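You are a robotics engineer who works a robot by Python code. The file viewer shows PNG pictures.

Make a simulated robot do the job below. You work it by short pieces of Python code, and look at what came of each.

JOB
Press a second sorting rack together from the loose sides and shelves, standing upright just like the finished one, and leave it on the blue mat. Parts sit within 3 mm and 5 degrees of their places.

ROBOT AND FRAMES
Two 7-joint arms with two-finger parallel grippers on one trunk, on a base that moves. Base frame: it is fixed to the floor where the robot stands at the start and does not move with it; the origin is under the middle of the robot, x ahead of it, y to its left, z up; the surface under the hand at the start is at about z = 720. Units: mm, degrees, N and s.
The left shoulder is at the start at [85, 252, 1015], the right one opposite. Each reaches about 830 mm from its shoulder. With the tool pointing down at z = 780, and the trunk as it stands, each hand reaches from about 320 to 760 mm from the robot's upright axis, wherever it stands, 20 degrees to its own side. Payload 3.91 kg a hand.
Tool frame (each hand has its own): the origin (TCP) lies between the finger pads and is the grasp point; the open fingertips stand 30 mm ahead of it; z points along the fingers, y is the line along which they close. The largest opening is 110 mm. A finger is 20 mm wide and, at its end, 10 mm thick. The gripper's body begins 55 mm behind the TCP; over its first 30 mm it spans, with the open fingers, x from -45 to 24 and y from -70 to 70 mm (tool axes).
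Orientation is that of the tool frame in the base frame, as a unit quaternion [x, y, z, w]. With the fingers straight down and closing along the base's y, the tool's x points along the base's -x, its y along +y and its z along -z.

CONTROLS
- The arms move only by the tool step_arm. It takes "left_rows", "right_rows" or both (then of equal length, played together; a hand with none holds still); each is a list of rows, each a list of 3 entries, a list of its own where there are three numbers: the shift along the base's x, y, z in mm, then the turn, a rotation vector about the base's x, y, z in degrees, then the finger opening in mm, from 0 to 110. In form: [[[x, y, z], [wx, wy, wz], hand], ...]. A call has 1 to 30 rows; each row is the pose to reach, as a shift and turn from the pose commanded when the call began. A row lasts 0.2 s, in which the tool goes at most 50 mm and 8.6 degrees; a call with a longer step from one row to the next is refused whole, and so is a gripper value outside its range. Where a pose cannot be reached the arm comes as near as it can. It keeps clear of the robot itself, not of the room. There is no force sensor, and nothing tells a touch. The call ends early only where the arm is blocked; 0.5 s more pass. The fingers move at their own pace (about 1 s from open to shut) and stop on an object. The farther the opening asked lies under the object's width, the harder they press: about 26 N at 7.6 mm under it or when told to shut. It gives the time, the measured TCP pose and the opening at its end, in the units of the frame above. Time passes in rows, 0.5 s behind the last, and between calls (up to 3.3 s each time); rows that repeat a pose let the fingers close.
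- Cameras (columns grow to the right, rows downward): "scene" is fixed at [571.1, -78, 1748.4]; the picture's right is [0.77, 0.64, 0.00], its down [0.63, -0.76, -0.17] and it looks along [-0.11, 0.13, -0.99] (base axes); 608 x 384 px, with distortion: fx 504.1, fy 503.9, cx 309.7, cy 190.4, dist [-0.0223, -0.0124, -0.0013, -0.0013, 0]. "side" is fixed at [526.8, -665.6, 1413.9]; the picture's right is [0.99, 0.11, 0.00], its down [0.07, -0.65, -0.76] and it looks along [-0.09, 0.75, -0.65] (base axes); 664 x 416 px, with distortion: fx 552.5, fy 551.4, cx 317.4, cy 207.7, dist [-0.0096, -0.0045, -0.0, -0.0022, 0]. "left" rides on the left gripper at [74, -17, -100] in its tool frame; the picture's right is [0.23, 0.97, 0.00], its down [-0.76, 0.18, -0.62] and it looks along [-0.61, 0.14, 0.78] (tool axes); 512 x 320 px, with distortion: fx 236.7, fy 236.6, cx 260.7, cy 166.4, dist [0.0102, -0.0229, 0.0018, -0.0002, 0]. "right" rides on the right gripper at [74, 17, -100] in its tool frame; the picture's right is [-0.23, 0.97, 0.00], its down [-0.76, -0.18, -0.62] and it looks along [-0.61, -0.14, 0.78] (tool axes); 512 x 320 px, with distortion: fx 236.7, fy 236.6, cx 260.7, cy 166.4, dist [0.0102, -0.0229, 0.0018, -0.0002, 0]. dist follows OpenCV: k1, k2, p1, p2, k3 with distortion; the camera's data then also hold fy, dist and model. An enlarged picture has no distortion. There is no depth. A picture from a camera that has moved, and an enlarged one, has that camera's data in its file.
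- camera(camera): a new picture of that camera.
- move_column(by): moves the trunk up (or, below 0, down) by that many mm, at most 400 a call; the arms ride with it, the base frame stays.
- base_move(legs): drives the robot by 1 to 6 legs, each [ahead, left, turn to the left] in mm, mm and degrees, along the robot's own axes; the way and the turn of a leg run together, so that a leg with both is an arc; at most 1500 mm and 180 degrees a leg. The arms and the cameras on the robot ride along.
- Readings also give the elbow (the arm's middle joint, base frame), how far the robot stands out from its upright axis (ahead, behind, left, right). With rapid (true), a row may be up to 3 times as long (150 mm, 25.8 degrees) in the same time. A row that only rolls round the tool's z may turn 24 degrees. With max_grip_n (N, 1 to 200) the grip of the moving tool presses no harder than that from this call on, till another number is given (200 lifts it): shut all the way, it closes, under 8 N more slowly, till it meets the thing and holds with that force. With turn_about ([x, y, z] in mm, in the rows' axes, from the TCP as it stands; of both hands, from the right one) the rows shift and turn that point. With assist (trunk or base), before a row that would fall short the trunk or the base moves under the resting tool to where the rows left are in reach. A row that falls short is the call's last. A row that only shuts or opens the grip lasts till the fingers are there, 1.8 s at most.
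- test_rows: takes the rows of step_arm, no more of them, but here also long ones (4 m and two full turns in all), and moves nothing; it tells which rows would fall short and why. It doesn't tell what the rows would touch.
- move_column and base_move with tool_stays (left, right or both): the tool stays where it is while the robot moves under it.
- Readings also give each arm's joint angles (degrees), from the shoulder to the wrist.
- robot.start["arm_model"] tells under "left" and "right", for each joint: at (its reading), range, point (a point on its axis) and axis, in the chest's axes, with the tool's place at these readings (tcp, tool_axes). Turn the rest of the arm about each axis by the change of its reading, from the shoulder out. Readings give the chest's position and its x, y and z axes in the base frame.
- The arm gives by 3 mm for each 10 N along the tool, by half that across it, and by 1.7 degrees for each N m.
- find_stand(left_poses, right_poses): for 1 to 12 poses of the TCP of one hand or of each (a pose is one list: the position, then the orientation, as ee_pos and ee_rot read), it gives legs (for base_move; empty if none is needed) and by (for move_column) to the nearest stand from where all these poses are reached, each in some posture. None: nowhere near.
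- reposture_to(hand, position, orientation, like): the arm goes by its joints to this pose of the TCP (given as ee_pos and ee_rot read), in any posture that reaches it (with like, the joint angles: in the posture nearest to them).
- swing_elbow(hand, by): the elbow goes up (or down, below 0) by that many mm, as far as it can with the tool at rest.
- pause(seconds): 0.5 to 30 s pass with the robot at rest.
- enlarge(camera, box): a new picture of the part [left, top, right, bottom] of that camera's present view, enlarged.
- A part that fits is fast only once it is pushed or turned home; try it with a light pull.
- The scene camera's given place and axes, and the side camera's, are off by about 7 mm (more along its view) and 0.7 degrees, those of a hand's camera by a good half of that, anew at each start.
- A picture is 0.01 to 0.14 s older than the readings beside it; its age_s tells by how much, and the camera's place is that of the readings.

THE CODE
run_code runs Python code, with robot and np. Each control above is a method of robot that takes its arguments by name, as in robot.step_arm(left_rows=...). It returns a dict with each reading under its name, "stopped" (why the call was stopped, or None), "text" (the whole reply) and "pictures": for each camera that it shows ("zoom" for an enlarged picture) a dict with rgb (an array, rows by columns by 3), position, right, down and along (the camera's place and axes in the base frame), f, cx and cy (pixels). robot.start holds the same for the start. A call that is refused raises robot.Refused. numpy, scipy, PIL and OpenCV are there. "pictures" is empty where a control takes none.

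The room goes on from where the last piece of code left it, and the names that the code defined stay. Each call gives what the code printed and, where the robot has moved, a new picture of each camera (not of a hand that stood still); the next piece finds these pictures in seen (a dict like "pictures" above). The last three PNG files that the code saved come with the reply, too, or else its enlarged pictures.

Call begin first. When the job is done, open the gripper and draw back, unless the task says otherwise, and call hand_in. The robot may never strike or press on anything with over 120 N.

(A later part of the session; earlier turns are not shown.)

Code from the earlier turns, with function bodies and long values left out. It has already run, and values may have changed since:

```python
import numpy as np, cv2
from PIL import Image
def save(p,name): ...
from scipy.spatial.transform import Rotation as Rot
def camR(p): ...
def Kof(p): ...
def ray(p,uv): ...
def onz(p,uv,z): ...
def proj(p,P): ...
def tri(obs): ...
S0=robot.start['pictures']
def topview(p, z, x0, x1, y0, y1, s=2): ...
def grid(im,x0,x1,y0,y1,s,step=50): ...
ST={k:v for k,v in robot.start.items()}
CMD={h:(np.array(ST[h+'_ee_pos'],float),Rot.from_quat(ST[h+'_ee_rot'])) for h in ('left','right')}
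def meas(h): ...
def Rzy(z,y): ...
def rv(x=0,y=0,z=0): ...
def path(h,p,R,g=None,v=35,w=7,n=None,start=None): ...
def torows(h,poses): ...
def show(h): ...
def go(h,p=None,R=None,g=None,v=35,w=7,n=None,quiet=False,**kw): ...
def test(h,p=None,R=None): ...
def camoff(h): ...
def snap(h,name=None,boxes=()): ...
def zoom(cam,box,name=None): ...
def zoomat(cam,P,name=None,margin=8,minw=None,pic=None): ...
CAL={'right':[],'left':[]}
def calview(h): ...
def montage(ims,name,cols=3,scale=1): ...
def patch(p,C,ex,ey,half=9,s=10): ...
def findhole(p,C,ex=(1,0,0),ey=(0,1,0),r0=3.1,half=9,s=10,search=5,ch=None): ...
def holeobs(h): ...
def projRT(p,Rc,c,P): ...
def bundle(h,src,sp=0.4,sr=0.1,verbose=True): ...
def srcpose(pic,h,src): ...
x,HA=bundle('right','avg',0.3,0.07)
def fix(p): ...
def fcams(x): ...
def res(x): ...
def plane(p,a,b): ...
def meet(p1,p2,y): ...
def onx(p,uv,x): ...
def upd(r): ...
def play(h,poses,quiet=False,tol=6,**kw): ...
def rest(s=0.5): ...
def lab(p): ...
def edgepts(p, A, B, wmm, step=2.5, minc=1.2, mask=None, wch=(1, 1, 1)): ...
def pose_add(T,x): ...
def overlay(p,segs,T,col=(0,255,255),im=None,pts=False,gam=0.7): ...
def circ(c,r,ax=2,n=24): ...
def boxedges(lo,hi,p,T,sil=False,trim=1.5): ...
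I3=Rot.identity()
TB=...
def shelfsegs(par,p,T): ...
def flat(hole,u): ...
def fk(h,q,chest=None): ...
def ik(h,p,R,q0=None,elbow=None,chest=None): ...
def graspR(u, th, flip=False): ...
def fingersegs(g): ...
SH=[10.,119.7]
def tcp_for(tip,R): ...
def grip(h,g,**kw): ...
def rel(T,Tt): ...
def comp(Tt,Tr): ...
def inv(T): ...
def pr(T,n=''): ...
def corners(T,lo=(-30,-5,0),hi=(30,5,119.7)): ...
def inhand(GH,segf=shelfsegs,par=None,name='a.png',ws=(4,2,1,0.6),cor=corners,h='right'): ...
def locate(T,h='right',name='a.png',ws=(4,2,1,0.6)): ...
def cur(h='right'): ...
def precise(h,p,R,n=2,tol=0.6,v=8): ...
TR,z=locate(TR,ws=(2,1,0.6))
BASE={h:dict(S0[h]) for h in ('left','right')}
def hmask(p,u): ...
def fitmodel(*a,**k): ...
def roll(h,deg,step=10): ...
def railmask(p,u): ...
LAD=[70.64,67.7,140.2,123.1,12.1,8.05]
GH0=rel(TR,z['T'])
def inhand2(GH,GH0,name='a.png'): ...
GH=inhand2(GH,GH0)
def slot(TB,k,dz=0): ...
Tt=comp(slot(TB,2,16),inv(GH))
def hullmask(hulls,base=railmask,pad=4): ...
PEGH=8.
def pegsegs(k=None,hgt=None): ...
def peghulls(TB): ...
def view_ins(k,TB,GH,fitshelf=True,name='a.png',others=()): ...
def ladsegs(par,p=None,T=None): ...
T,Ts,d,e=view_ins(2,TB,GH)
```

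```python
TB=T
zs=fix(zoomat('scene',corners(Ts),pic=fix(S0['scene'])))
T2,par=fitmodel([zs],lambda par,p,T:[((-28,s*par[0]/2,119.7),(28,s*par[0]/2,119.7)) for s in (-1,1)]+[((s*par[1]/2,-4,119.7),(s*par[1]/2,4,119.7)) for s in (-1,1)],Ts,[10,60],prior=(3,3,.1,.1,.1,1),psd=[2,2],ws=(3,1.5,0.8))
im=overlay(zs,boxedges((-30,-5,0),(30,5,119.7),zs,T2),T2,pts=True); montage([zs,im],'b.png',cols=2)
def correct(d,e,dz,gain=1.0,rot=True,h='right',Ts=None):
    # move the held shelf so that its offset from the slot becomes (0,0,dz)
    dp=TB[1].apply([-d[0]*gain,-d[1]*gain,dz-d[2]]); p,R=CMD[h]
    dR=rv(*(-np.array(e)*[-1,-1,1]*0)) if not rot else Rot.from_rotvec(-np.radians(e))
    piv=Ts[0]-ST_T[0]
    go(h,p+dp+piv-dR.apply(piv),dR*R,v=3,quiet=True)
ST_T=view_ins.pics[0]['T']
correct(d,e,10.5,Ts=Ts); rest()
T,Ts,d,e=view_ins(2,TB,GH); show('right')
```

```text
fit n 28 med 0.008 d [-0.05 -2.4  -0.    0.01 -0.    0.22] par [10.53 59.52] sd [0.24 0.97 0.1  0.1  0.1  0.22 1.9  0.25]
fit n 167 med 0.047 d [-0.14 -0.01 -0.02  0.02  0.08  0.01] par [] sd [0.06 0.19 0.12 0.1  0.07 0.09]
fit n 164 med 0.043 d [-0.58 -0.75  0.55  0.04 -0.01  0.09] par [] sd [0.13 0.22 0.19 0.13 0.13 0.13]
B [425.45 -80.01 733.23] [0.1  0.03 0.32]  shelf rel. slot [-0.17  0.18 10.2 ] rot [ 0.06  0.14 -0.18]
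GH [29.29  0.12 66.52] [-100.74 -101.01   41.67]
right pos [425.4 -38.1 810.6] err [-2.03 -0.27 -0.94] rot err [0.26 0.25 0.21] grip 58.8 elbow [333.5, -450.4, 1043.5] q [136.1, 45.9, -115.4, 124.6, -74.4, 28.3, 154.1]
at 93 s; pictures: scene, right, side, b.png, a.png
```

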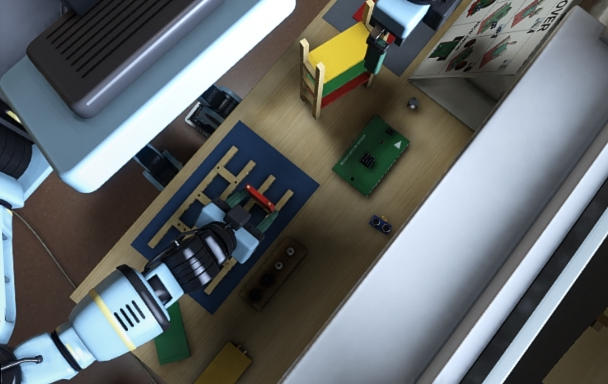

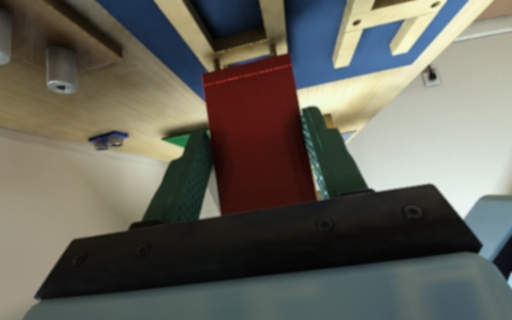

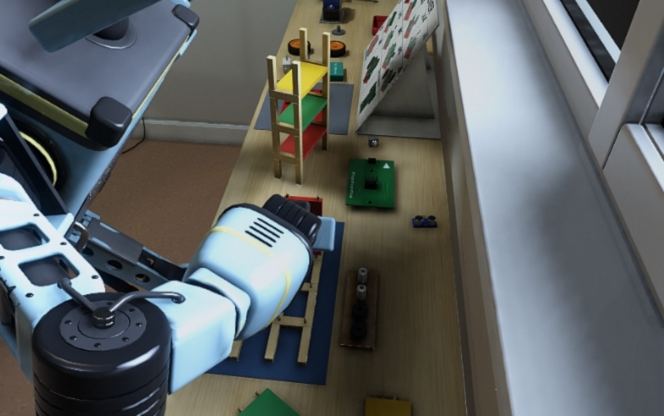

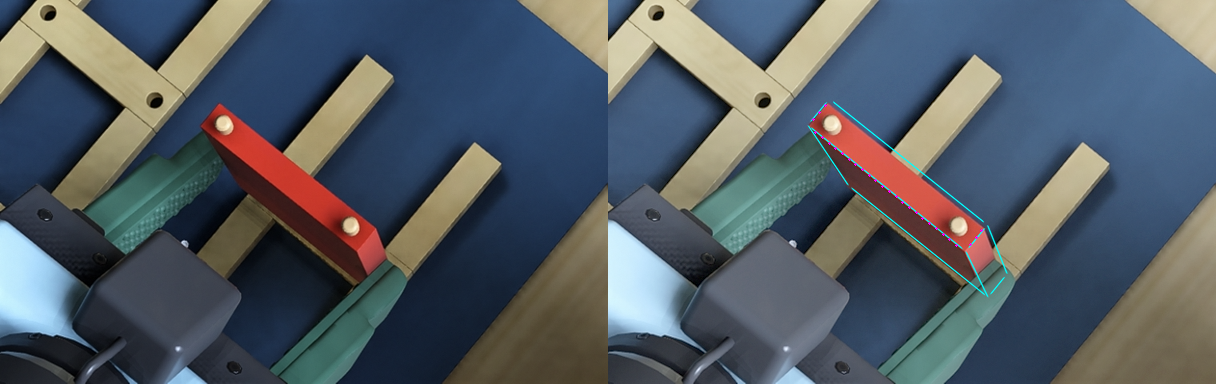

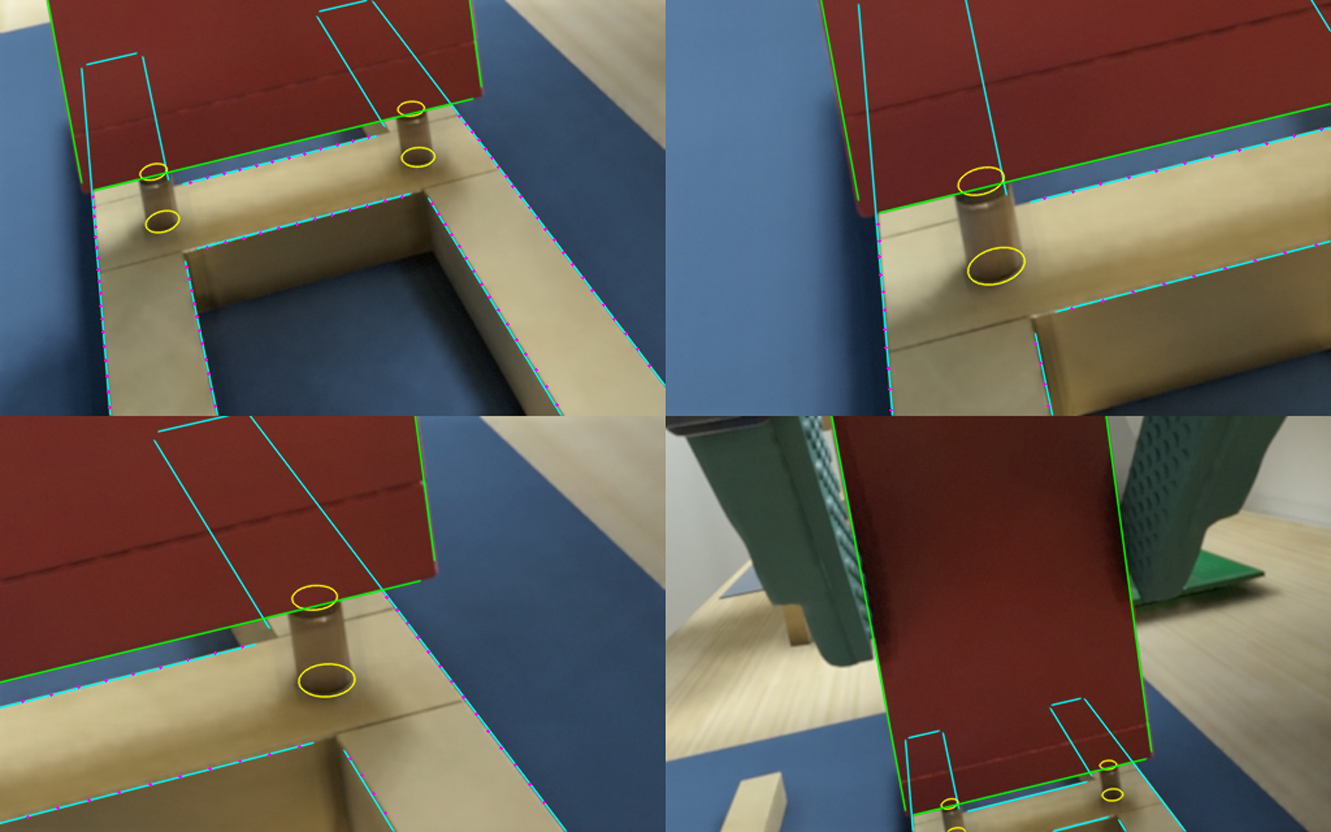

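```python
zs=fix(zoomat('scene',corners(Ts),pic=fix(S0['scene'])))
top=lambda par,p,T:[((-28,s*par[0]/2,119.7),(28,s*par[0]/2,119.7)) for s in (-1,1)]+[((s*par[1]/2,-3.5,119.7),(s*par[1]/2,3.5,119.7)) for s in (-1,1)]
T2,par=fitmodel([zs],top,(Ts[0]+[0,-3,0],Ts[1]),[8.8,59.6],prior=(3,3,.1,.1,.1,1),psd=[2,2],ws=(2,1,0.8),mask=None)
print(par[0]*60/par[1])
im=patch(zs,comp(T2,(np.array([0,0,119.7]),I3))[0],T2[1].apply([1,0,0]),T2[1].apply([0,1,0]),half=35,s=12)
Image.fromarray(im[300:540]).save('a.png')
prof=im[:,300:540].astype(float).mean(1); g=np.abs(np.gradient(prof,axis=0)).sum(1)
from scipy.signal import find_peaks
print([(round((i-420)/12,2),round(g[i],1)) for i in find_peaks(g,height=3)[0]])
```

```text
fit n 48 med 0.016 d [ 0.72  0.47 -0.   -0.    0.    0.15] par [ 8.94 59.53] sd [0.26 0.21 0.1  0.1  0.1  0.16 0.09 0.3 ]
9.006906363549891
[(np.float64(-4.42), np.float64(18.6)), (np.float64(4.42), np.float64(44.2)), (np.float64(10.5), np.float64(3.8)), (np.float64(10.92), np.float64(11.3)), (np.float64(11.58), np.float64(4.3)), (np.float64(12.5), np.float64(8.9)), (np.float64(15.33), np.float64(3.1)), (np.float64(16.58), np.float64(3.3)), (np.float64(34.42), np.float64(8.2)), (np.float64(34.75), np.float64(6.2))]
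at 93 s; pictures: a.png
```

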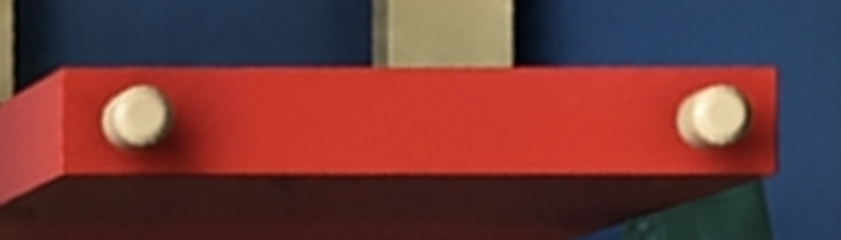

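```python
SH=[9.,119.7]
def corners(T,lo=(-30,-4.5,0),hi=(30,4.5,119.7)): return T[0]+T[1].apply([[x,y,z] for x in (lo[0],hi[0]) for y in (lo[1],hi[1]) for z in (lo[2],hi[2])])
def shsil(par,p,T): return boxedges((-30,-4.5,0),(30,4.5,119.7),p,T,sil=True)
def view_ins(k,TB,GH,fitshelf=True,name='a.png',others=(),sprior=(.5,.5,.5,.1,.1,.1),sws=(0.8,0.5)):
    pic=snap('right'); fp=fix(pic); Ts=comp(fp['T'],GH); y=(-LAD[0],0,LAD[1])[k]
    za=fix(zoomat('right',np.r_[corners(TB,(-32,y-30,0),(32,y+8,0)),corners(Ts,hi=(30,5,8))],pic=fp,margin=4))
    zl=fix(zoomat('right',corners(TB,(-30,y-10,0),(-10,y+8,14)),pic=fp,margin=3)); zr=fix(zoomat('right',corners(TB,(10,y-10,0),(30,y+8,14)),pic=fp,margin=3))
    zs=fix(zoomat('right',corners(Ts,hi=(30,5,80)),pic=fp,margin=5))
    pics=[za,zl,zr,zs]
    if fitshelf: Ts,_=fitmodel(pics,shsil,Ts,[],prior=sprior,ws=sws,mask=railmask)
    m=hullmask([corners(Ts)]+peghulls(TB)+[corners(o) for o in others],hmask)
    T,_=fitmodel([za,zl,zr],ladsegs,TB,[],prior=(2,2,1.5,.15,.15,.3),ws=(2,1,0.6),mask=m)
    ims=[]
    for q in pics:
        im=overlay(q,ladsegs([]),T,pts=True); im=overlay(q,pegsegs(k),T,(255,255,0),im); im=overlay(q,shsil([],q,Ts),Ts,(0,255,0),im); ims.append(im[::-1,::-1])
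    montage(ims,name,cols=2,scale=1.0)
    d=rel(Ts,comp(T,(np.array([0,y,0]),I3))); e=np.degrees((d[1]*rv(z=180)).as_rotvec())
    print('B',T[0],np.degrees(T[1].as_rotvec()),' shelf rel. slot',d[0],'rot',e); pr(rel(Ts,fp['T']),'GH')
    view_ins.pics=pics
    global ST_T; ST_T=fp['T']
    return T,Ts,d[0],e
GH=comp(GH,(np.array([0,0.5,0]),I3))
T,Ts,d,e=view_ins(2,TB,GH)
correct(d,e,9.0,rot=False,Ts=Ts); rest()
T,Ts,d,e=view_ins(2,TB,GH)
```

```text
fit n 165 med 0.044 d [-0.15 -0.01 -0.02  0.02  0.08  0.01] par [] sd [0.06 0.19 0.12 0.1  0.07 0.09]
fit n 164 med 0.042 d [-0.57 -0.76  0.55  0.05 -0.01  0.09] par [] sd [0.13 0.22 0.19 0.13 0.13 0.13]
B [425.45 -80.02 733.24] [0.1  0.03 0.33]  shelf rel. slot [-0.18 -0.31 10.2 ] rot [ 0.05  0.13 -0.19]
GH [29.65  0.13 66.16] [-100.74 -101.01   41.67]
fit n 167 med 0.044 d [-0.15  0.02 -0.02  0.01  0.1   0.01] par [] sd [0.06 0.19 0.12 0.1  0.06 0.09]
fit n 151 med 0.043 d [-0.38 -1.18 -0.46  0.04  0.01  0.04] par [] sd [0.14 0.23 0.19 0.13 0.13 0.14]
B [425.65 -80.44 732.22] [0.1  0.04 0.28]  shelf rel. slot [0.67 0.29 9.15] rot [ 0.07  0.18 -0.2 ]
GH [29.63  0.12 66.19] [-100.73 -101.02   41.7 ]
at 94 s; pictures: scene, side, a.png
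```

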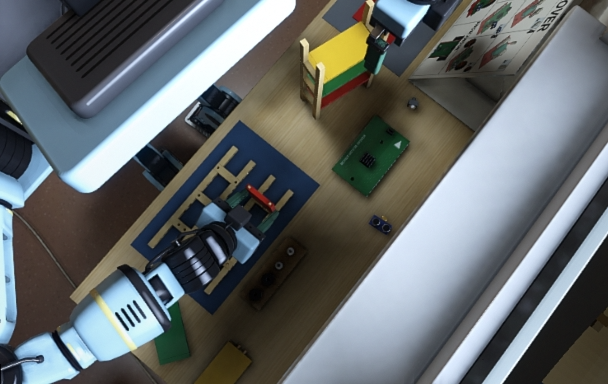

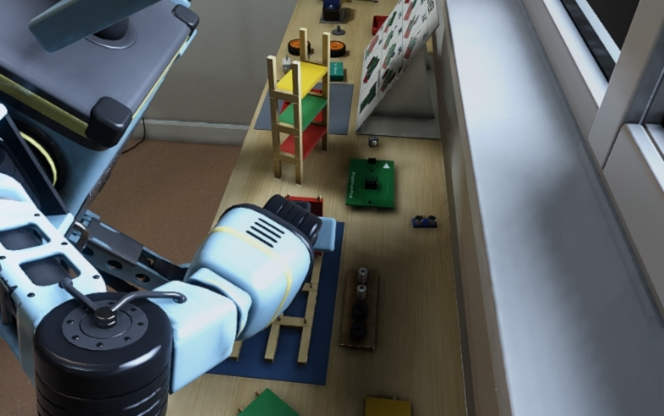

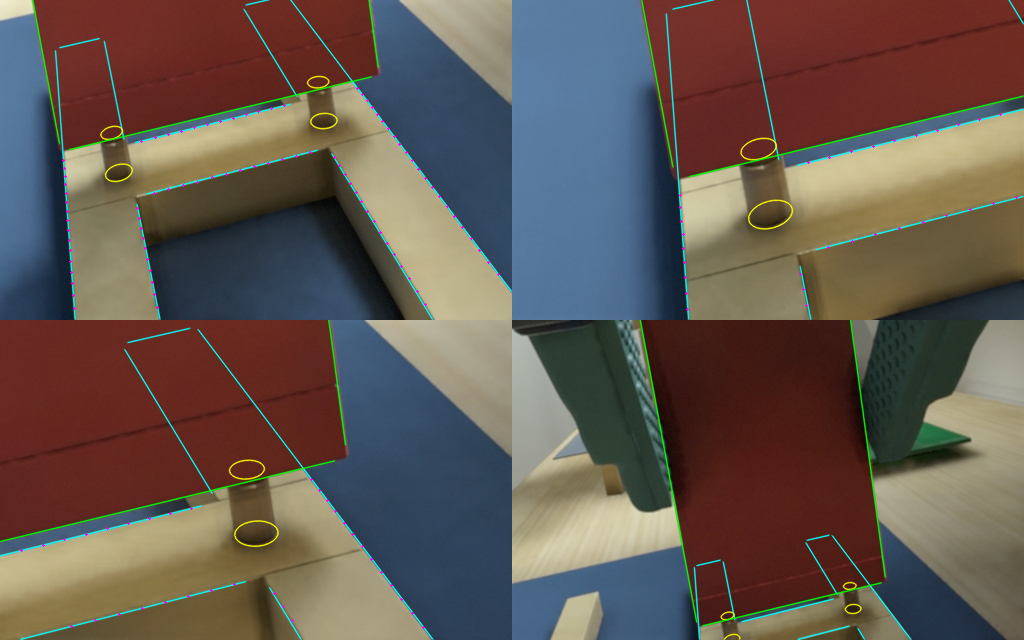

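```python
def nudge(dx=0,dy=0,dz=0,n=1,h='right'): go(h,CMD[h][0]+[dx,dy,dz],n=n,quiet=True)
nudge(-0.5,-0.2,0)
T,Ts,d,e=view_ins(2,TB,GH)
if abs(d[0])<0.45 and abs(d[1])<0.45:
    nudge(-d[0]*.5,-d[1]*.5,-3,n=3); T,Ts,d,e=view_ins(2,TB,GH)
```

```text
fit n 165 med 0.043 d [-0.14  0.01 -0.02  0.02  0.08  0.01] par [] sd [0.06 0.19 0.12 0.1  0.06 0.09]
fit n 154 med 0.042 d [-0.27 -0.71 -0.07  0.05 -0.    0.05] par [] sd [0.14 0.23 0.19 0.13 0.13 0.14]
B [425.75 -79.96 732.62] [0.11 0.03 0.29]  shelf rel. slot [-0.86  0.56  8.98] rot [ 0.09  0.1  -0.19]
GH [29.63  0.12 66.18] [-100.74 -101.     41.67]
at 95 s; pictures: scene, side, a.png
```

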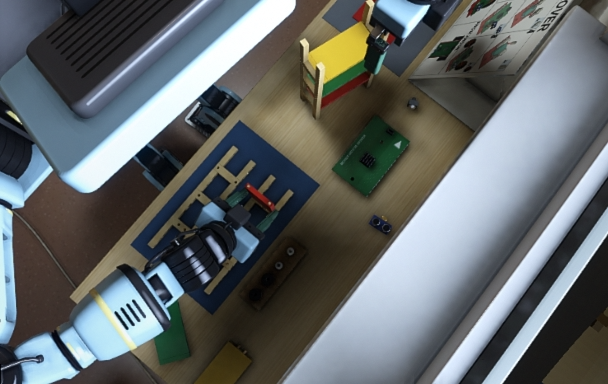

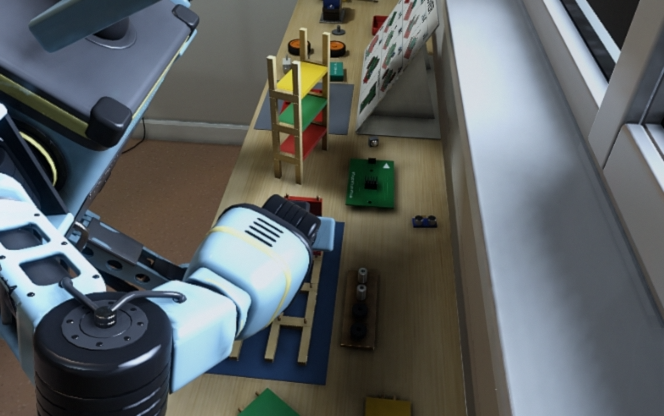

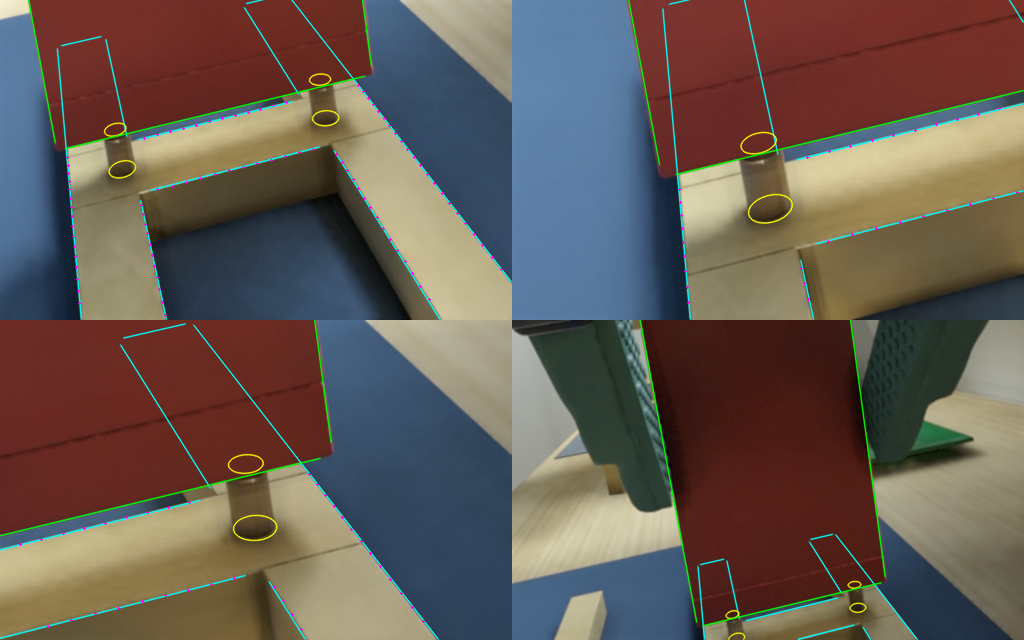

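```python
import io,contextlib
def quiet(f,*a,**k):
    with contextlib.redirect_stdout(io.StringIO()): return f(*a,**k)
def vi(k,**kw):
    global Ts,d,e,Tb
    Tb,Ts,d,e=quiet(view_ins,k,TB,GH,**kw); g=rel(Ts,ST_T)
    print('d',d,'rot',e,'| B',Tb[0],round(float(np.degrees(Tb[1].as_rotvec())[2]),2),'| GH',g[0]-GH[0],np.degrees((g[1]*GH[1].inv()).as_rotvec()),'| arm err',ST_T[0]-CMD['right'][0])
rest(1); vi(2)
nudge(0,0,0); vi(2)
nudge(-d[0]*.5,-d[1]*.5,0); vi(2)
nudge(-d[0]*.5,-d[1]*.5,0); vi(2)
```

```text
d [-0.74  0.46  9.08] rot [ 0.09  0.1  -0.22] | B [425.76 -79.99 732.59] 0.31 | GH [ 0.02  0.16 -0.01] [-0.06 -0.02  0.05] | arm err [-2.08 -0.11 -0.87]
d [-0.75  0.46  9.06] rot [ 0.09  0.1  -0.21] | B [425.76 -79.99 732.55] 0.3 | GH [ 0.01  0.15 -0.01] [-0.06 -0.02  0.05] | arm err [-2.08 -0.11 -0.92]
d [-0.08 -0.31  9.08] rot [ 0.13  0.11 -0.18] | B [426.76 -80.81 733.42] 0.25 | GH [ 0.01  0.15 -0.02] [-0.06 -0.02  0.04] | arm err [-0.72 -1.54 -0.05]
d [0.74 0.33 9.9 ] rot [ 0.04  0.18 -0.19] | B [426.43 -80.29 732.77] 0.24 | GH [-0.    0.14  0.06] [-0.08 -0.01  0.07] | arm err [-0.24 -0.45  0.18]
at 97 s; pictures: scene, side, a.png
```

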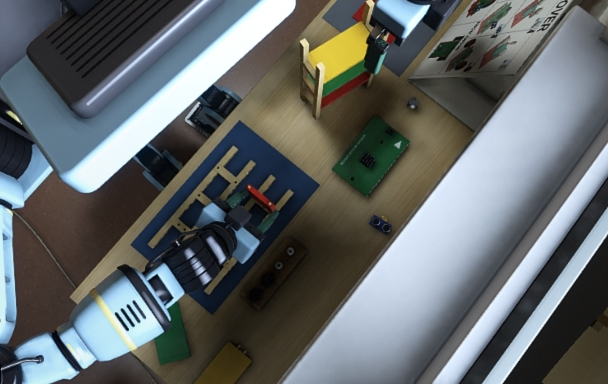

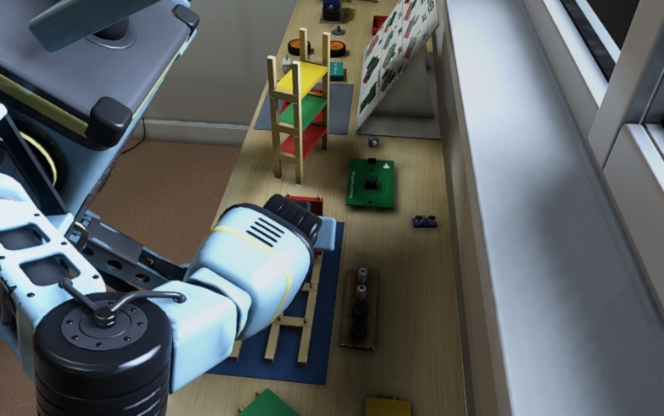

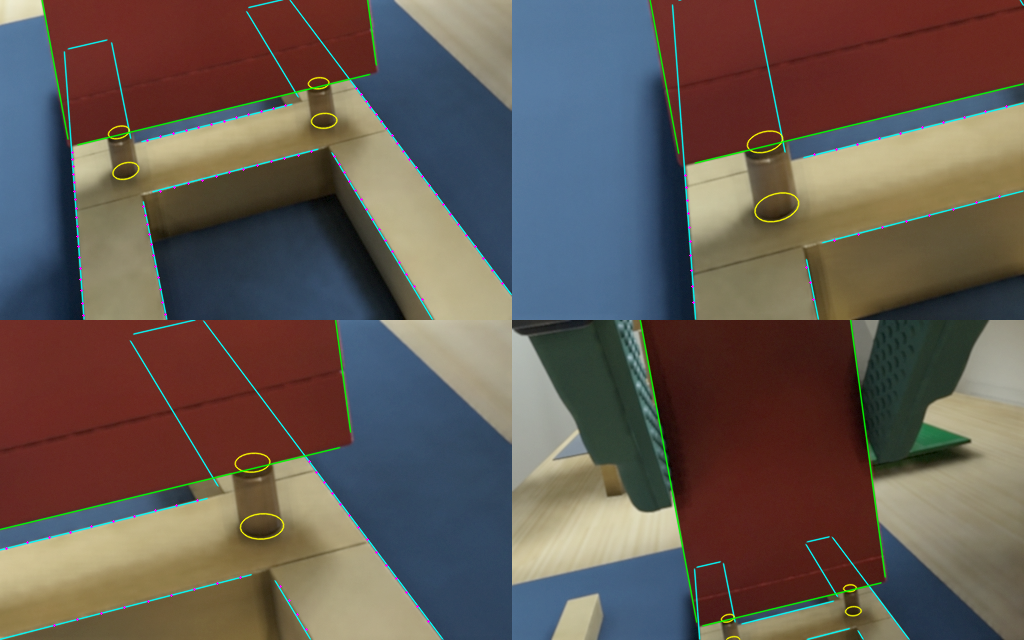

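```python
nudge(-0.17,-0.06,-3.8,n=4); vi(2)
```

```text
d [ 0.13 -0.1   7.31] rot [ 0.38 -0.18 -0.22] | B [426.14 -79.89 732.05] 0.2 | GH [ 0.02  0.17 -0.05] [-0.06 -0.02  0.04] | arm err [-1.32 -0.65  0.41]
at 98 s; pictures: scene, side, a.png
```

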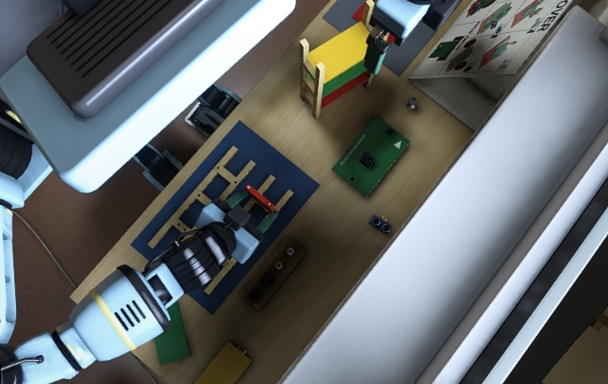

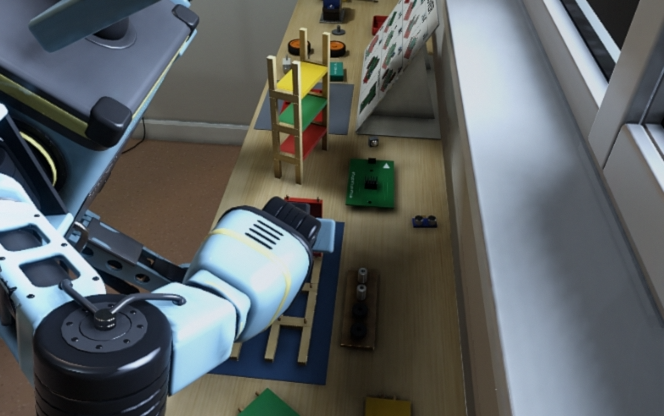

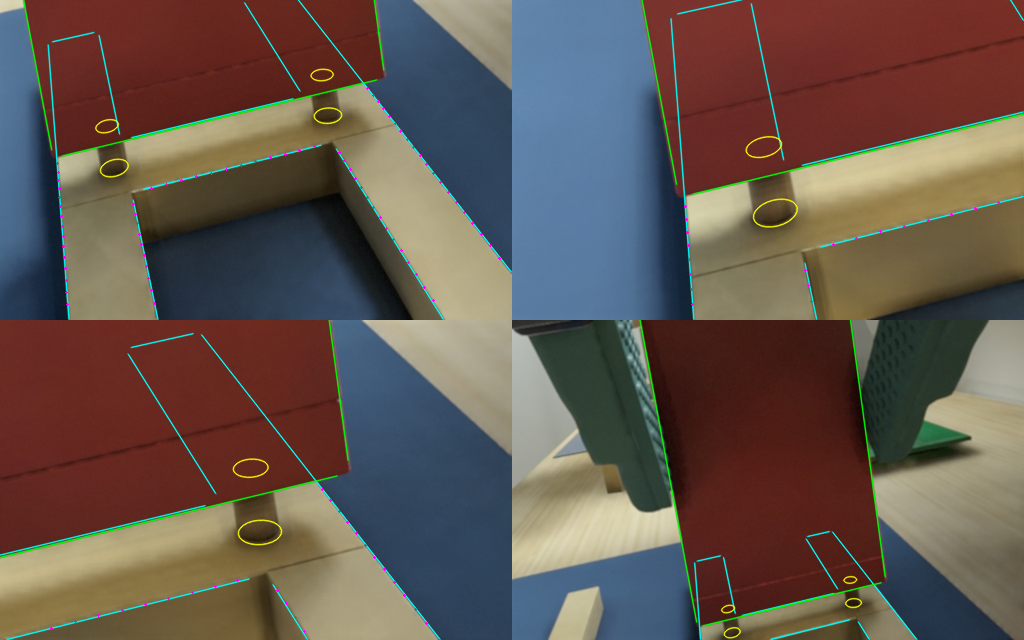

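```python
nudge(0,0,-3,n=3); vi(2); show('right')
```

```text
d [ 0.15 -0.11  7.25] rot [ 0.62 -0.19 -0.2 ] | B [426.34 -79.06 731.74] 0.25 | GH [ 0.02  0.16 -0.05] [-0.06 -0.02  0.04] | arm err [-1.11 -0.09  2.93]
right pos [424.9 -37.4 806.6] err [-2.46  0.44  3.06] rot err [ 0.85 -0.18  0.2 ] grip 58.8 elbow [334.2, -448.7, 1042.7] q [135.4, 46.1, -115.5, 124.5, -74.9, 27.6, 153.6]
at 99 s; pictures: scene, side, a.png
```

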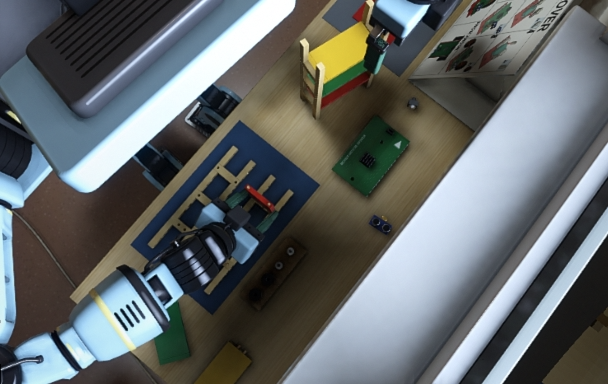

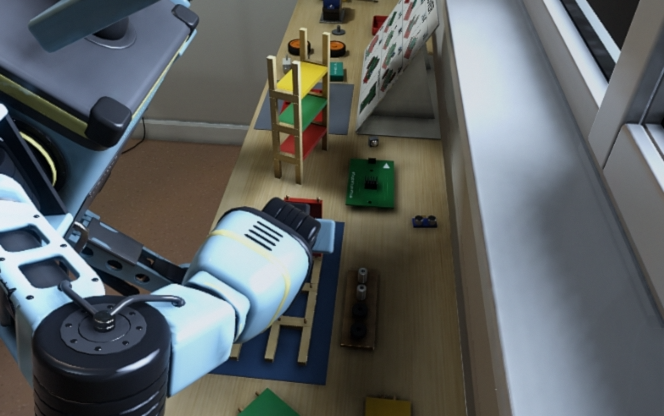

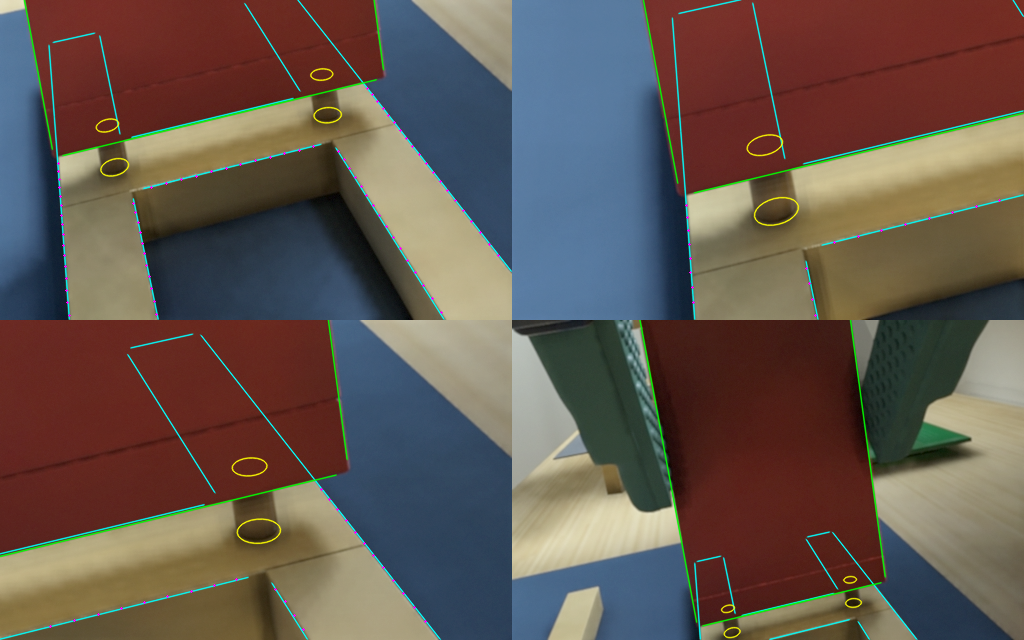

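```python
# side A: width against its hole spacing, in the same pictures
def ladw(par,p=None,T=None):
    W=par[0]; S=[]
    for s in (-1,1):
        ys=np.linspace(-130,115,9)
        for a,b in zip(ys[:-1],ys[1:]): S.append(((W/2*s,a,0),(W/2*s,b,0)))
    return S
for vi_ in (0,1,2,5,7):
    pic,zs_=CAL['right'][vi_]; zz=[dict(fix(z),g=110) for k,z in zs_]
    hs=np.array([findhole(z,HA[j],r0=2.7)['P'] for z,(k,_) in zip(zz,zs_) for j in (2*k,2*k+1)])
    T2,par=quiet(fitmodel,zz,ladw,(np.r_[hs[2:4].mean(0)],I3),[60],prior=(2,.1,.01,.01,.01,2),psd=[2],ws=(1.5,0.7))
    print('A width',par.round(2),'hole spacings',np.linalg.norm(hs[1::2]-hs[::2],axis=1))
# shelf top from overhead
zs=fix(zoomat('scene',corners(Ts),pic=fix(S0['scene'])))
T2,par=fitmodel([zs],top,(Ts[0]+[0,-3,0],Ts[1]),[9,59.6],prior=(3,3,.01,.01,.01,1),psd=[2,2],ws=(2,1,0.8),mask=None)
pg=[findhole(dict(zs,rgb=255-zs['rgb']),comp(T2,(np.array([s*24,0,127.7]),I3))[0],r0=2.2,search=2,ch=1) for s in (-1,1)]
print(par,[ (g['P'],g['r']) for g in pg], np.linalg.norm(pg[0]['P']-pg[1]['P']))
Tb2,par=fitmodel([zs],ladw,TB,[60],prior=(4,.1,.01,.01,.01,1),psd=[2],ws=(2,1,0.7),mask=hullmask([corners(T2)])); 
montage([overlay(zs,ladw(par),Tb2),pg[0]['vis'],pg[1]['vis']],'a.png')
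```

```text
A width [60.23] hole spacings [15.87 32.27 47.65]
A width [59.61] hole spacings [15.86 31.46 47.59]
A width [59.37] hole spacings [15.85 31.73 47.51]
A width [59.94] hole spacings [15.95 31.9  47.85]
A width [59.81] hole spacings [15.93 31.77 47.72]
fit n 48 med 0.016 d [-0.48  0.26  0.   -0.   -0.    0.27] par [ 8.95 59.59] sd [0.15 0.05 0.01 0.01 0.01 0.16 0.09 0.3 ]
[ 8.95 59.59] [(array([450.03, -15.5 , 866.79]), np.float64(2.2489475820708202)), (array([402.  , -15.96, 866.65]), np.float64(2.1629304930906383))] 48.03344834730196
fit n 60 med 0.051 d [ 0.2   0.    0.   -0.    0.   -0.04] par [60.89] sd [0.15 0.1  0.01 0.01 0.01 0.1  0.1 ]
at 99 s; pictures: a.png
```

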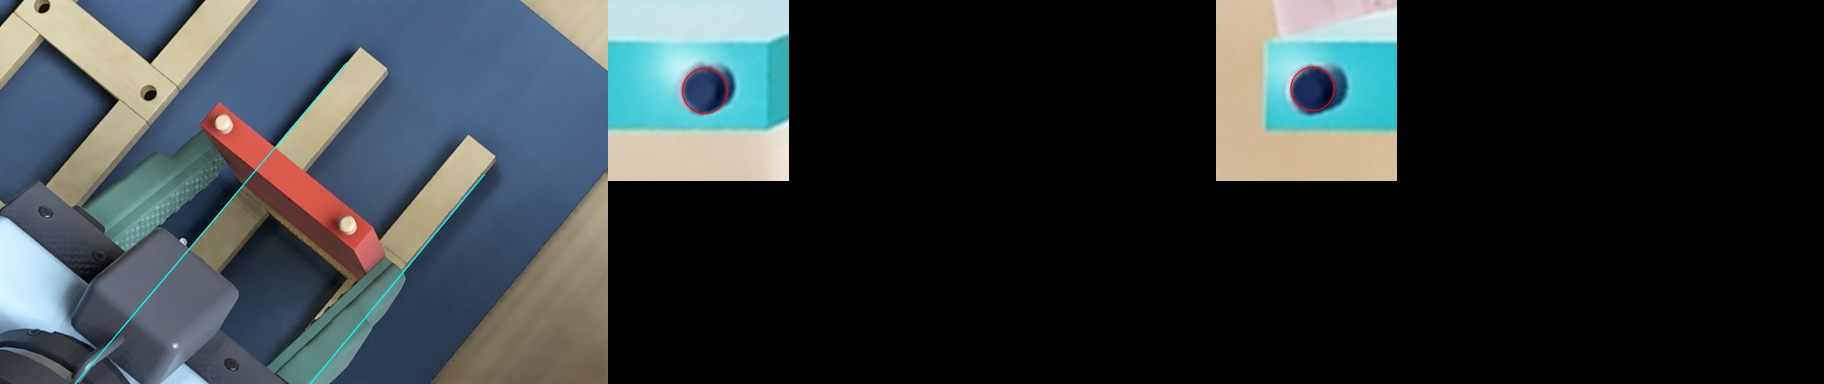

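```python
nudge(0,0,7.0,n=3); nudge(0,1.0,0); vi(2)
nudge(0,0,-4.5,n=5); vi(2)
```

```text
d [-0.58  0.7  10.27] rot [-0.16 -0.09 -0.19] | B [426.88 -80.55 732.67] 0.25 | GH [0.   0.15 0.02] [-0.06 -0.02  0.05] | arm err [-1.21 -1.02  0.32]
d [0.11 1.34 6.83] rot [ 0.35 -0.23 -0.22] | B [426.16 -80.18 732.3 ] 0.27 | GH [ 0.01  0.17 -0.06] [-0.06 -0.02  0.04] | arm err [-1.43 -0.46  0.69]
at 101 s; pictures: scene, side, a.png
```

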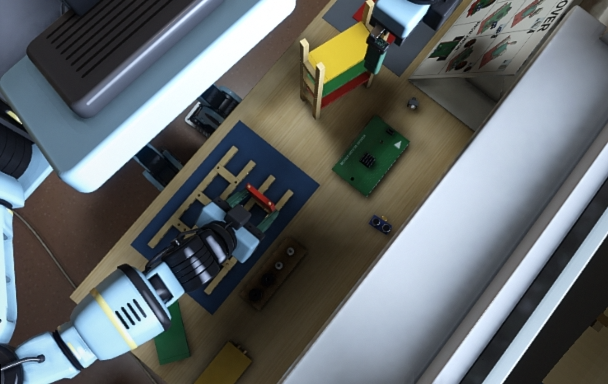

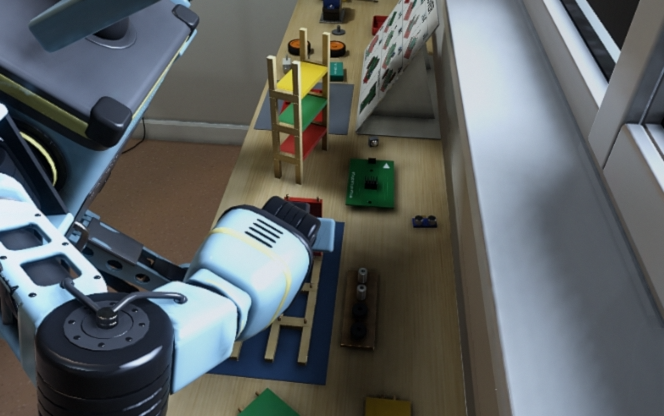

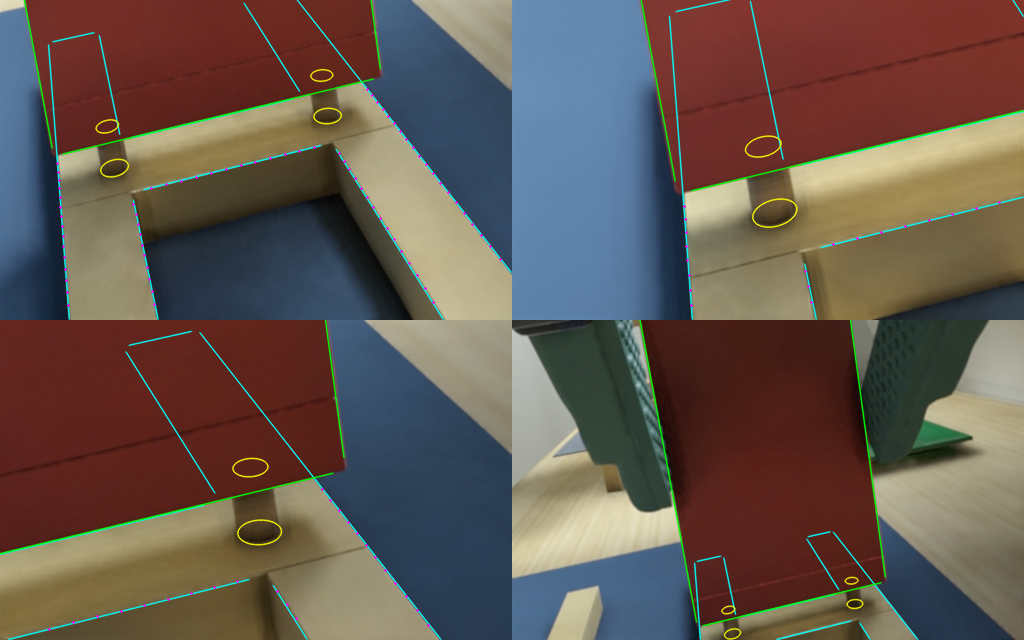

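```python
nudge(0,0,-2.5,n=3); vi(2)
nudge(0,0,-2,n=3); vi(2)
```

```text
d [ 0.4  -4.99  2.93] rot [-0.06 -0.05 -0.24] | B [427.47 -75.54 732.45] 0.3 | GH [ 0.09  0.19 -0.08] [-0.07 -0.02  0.05] | arm err [ 0.44 -1.59 -0.34]
d [0.37 2.32 0.9 ] rot [-0.08 -0.06 -0.27] | B [426.97 -81.34 732.91] 0.36 | GH [ 0.1   0.2  -0.05] [-0.08 -0.01  0.07] | arm err [-0.27 -0.07  0.12]
at 102 s; pictures: scene, right, side, a.png
```

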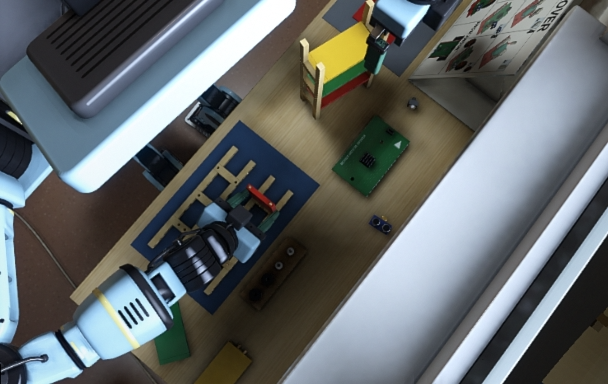

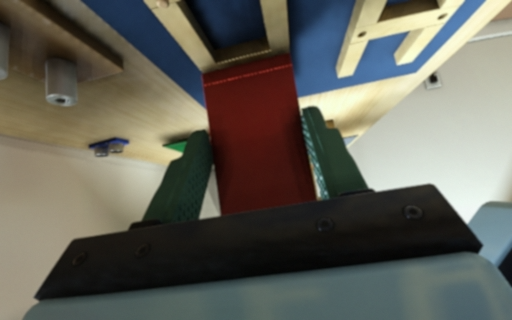

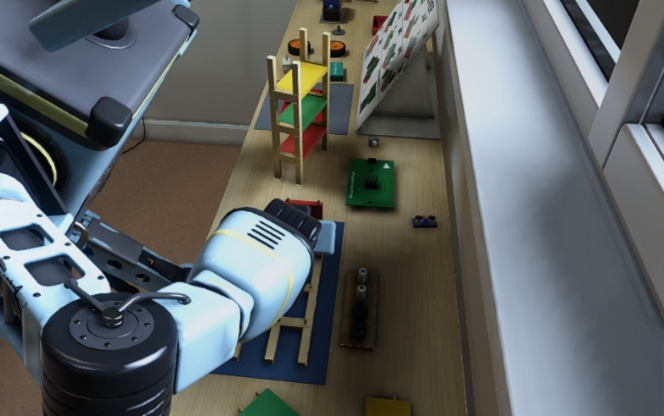

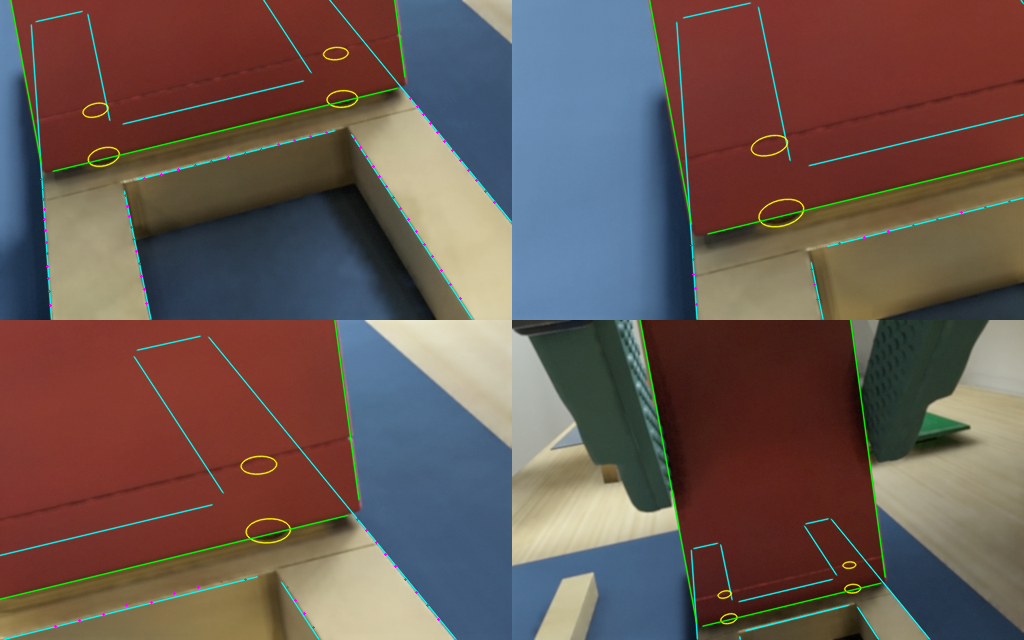

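```python
def gapview(k,TB):
    fp=fix(snap('right')); y=(-LAD[0],0,LAD[1])[k]
    z=fix(zoomat('right',corners(TB,(-32,y-12,0),(32,y,8)),pic=fp,margin=2)); c=fp['T']
    print('arm err',c[0]-CMD['right'][0],np.degrees((c[1]*CMD['right'][1].inv()).as_rotvec()),'shelf bottom',comp(c,GH)[0],'grip',ST['right_gripper_width'])
    return (255*(z['rgb']/255.)**0.7).astype(np.uint8)[::-1,::-1]
ims=[gapview(2,TB)]
for dz in (-2.5,-2.5,-2.5):
    play('right',path('right',CMD['right'][0]+[0,0,dz],None,n=3),quiet=True,tol=15); ims.append(gapview(2,TB))
montage(ims,'a.png',cols=2)
```

```text
arm err [-0.27 -0.07  0.12] [ 0.08 -0.06  0.17] shelf bottom [427.1  -11.21 733.89] grip 58.8
arm err [-0.67 -0.84  1.22] [ 0.22 -0.21  0.15] shelf bottom [426.88 -11.82 732.54] grip 58.8
arm err [-1.83 -1.09  3.25] [ 0.61 -0.26  0.1 ] shelf bottom [425.81 -11.6  732.26] grip 58.8
arm err [-1.01 -1.05  5.76] [ 0.72 -0.25 -0.02] shelf bottom [426.67 -11.43 732.32] grip 58.8
at 105 s; pictures: scene, side, a.png
```

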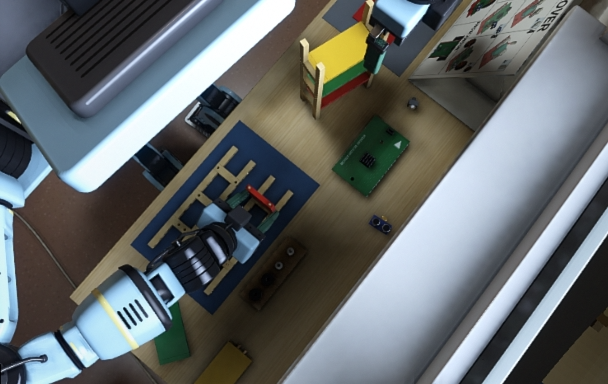

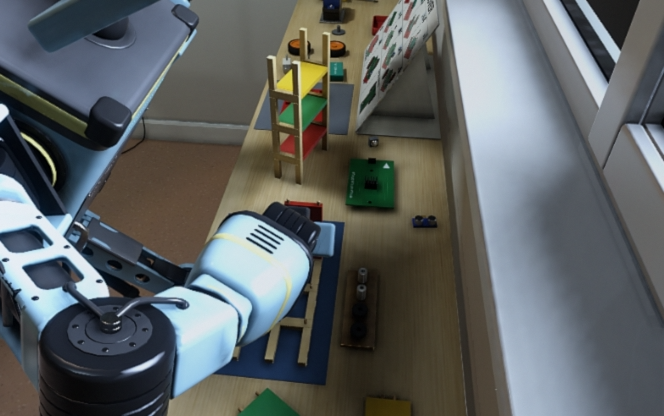

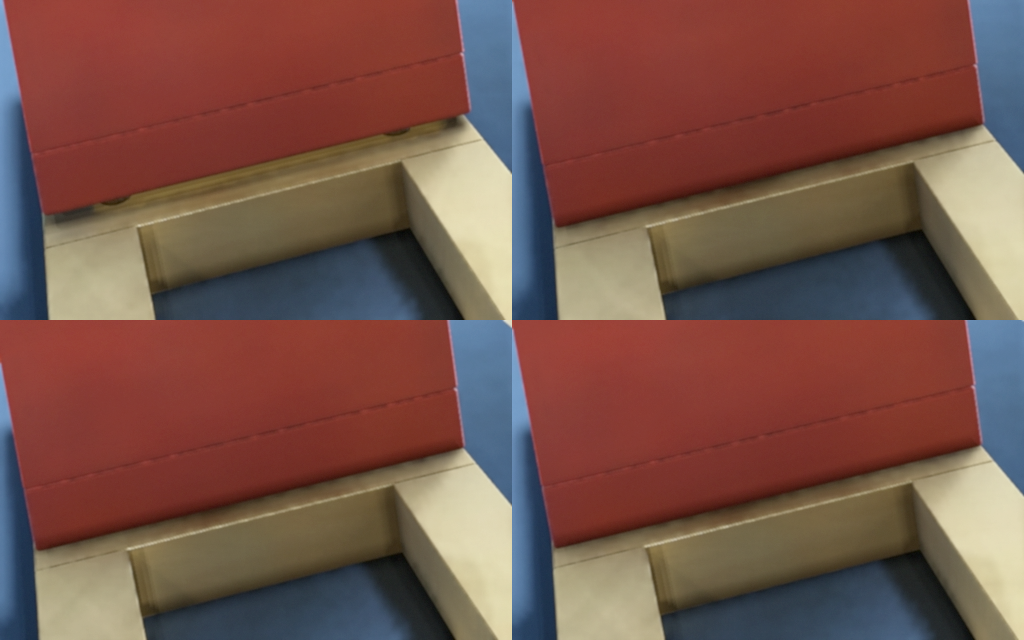

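```python
zb0=zoom('scene',[200,165,300,240])
nudge(0,0,6,n=3); ims=[gapview(2,TB)]
nudge(0,0,5,n=4); rest(); ims.append(gapview(2,TB))
zb1=zoom('scene',[200,165,300,240])
montage(ims+[zb0,zb1],'a.png',cols=2)
```

```text
arm err [-0.05 -1.46 -0.22] [ 0.27 -0.15  0.08] shelf bottom [427.46 -12.38 732.13] grip 58.8
arm err [ 0.14  0.38 -1.5 ] [ 0.17 -0.05  0.2 ] shelf bottom [427.49 -10.65 735.81] grip 58.8
at 107 s; pictures: scene, right, side, a.png
```

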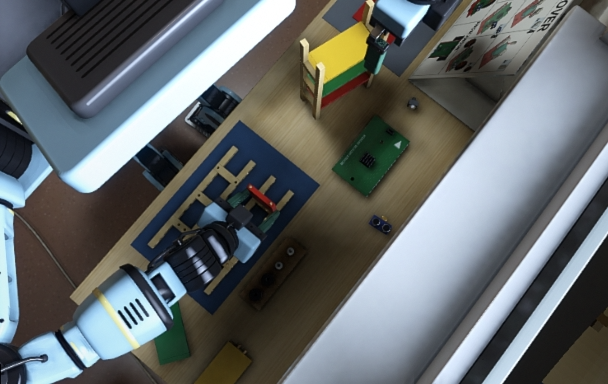

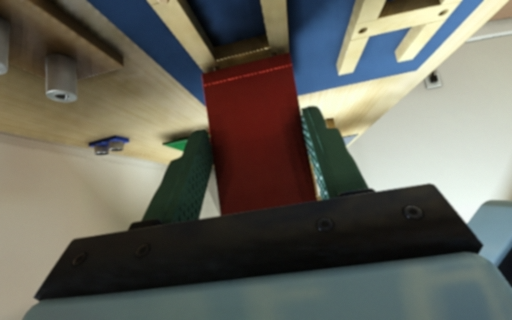

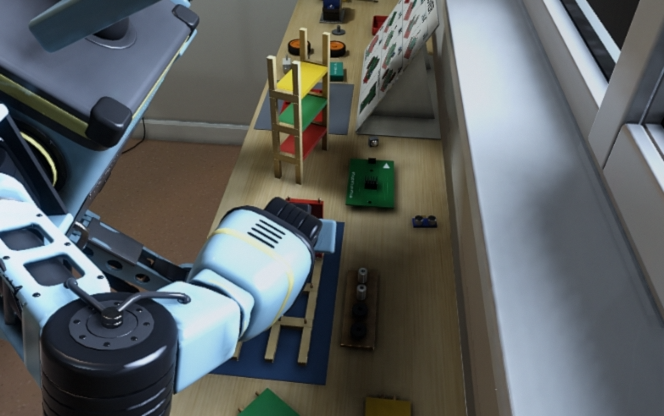

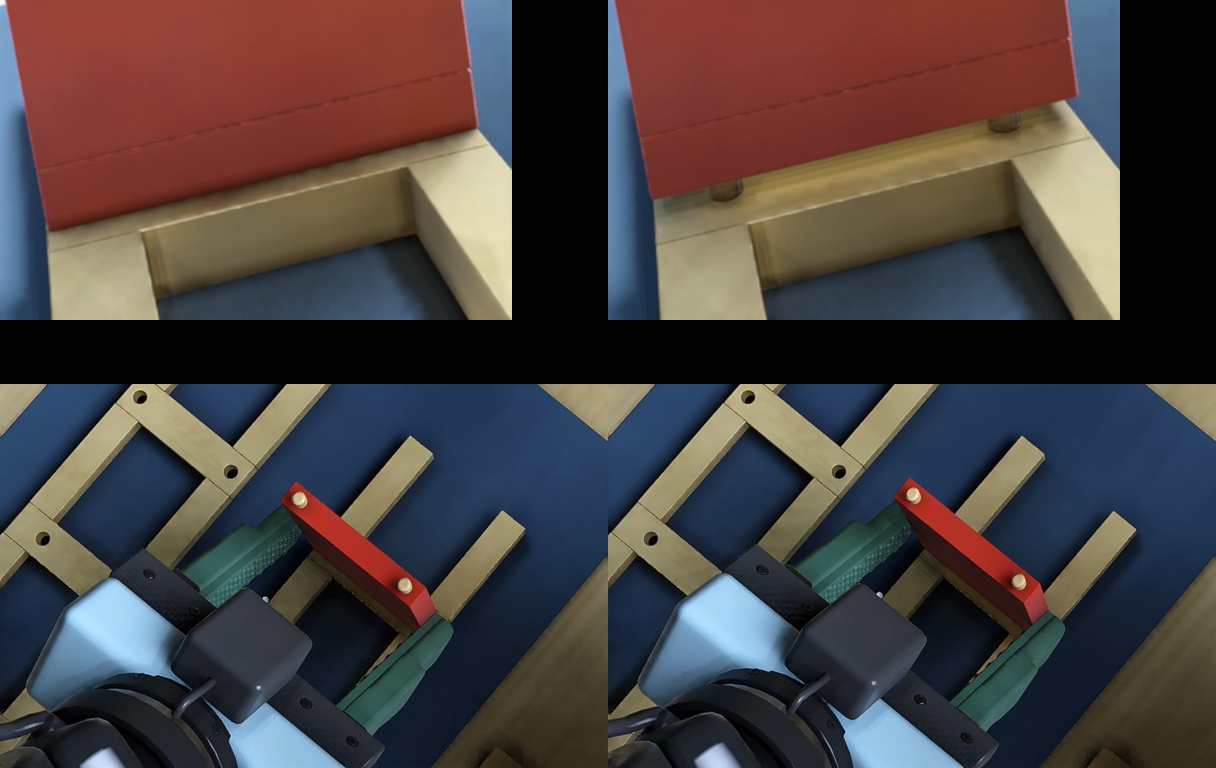

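```python
def push(dz,n=None,h='right'): return play(h,path(h,CMD[h][0]+[0,0,dz],None,n=n or int(np.ceil(abs(dz)/1.2))),quiet=True,tol=40)
z_seat=CMD['right'][0][2]-5.0
push(-5); ims=[gapview(2,TB)]
push(-7); ims.append(gapview(2,TB))
push(-3.5); rest(1); ims.append(gapview(2,TB))
push(10.5); push(5); rest(); ims.append(gapview(2,TB))
montage(ims,'a.png',cols=2)
```

```text
arm err [-2.6  -1.69 -1.42] [ 0.11 -0.06  0.19] shelf bottom [424.76 -12.79 730.86] grip 58.8
arm err [-1.88 -0.8   6.35] [ 0.49 -0.24  0.2 ] shelf bottom [425.69 -11.46 731.8 ] grip 58.8
arm err [-1.58 -0.53  9.24] [ 1.26 -0.27  0.14] shelf bottom [426.05 -10.28 731.55] grip 58.8
arm err [-0.7  -0.83  0.13] [ 0.08 -0.09  0.15] shelf bottom [426.72 -11.97 737.4 ] grip 58.8
at 115 s; pictures: scene, side, a.png
```

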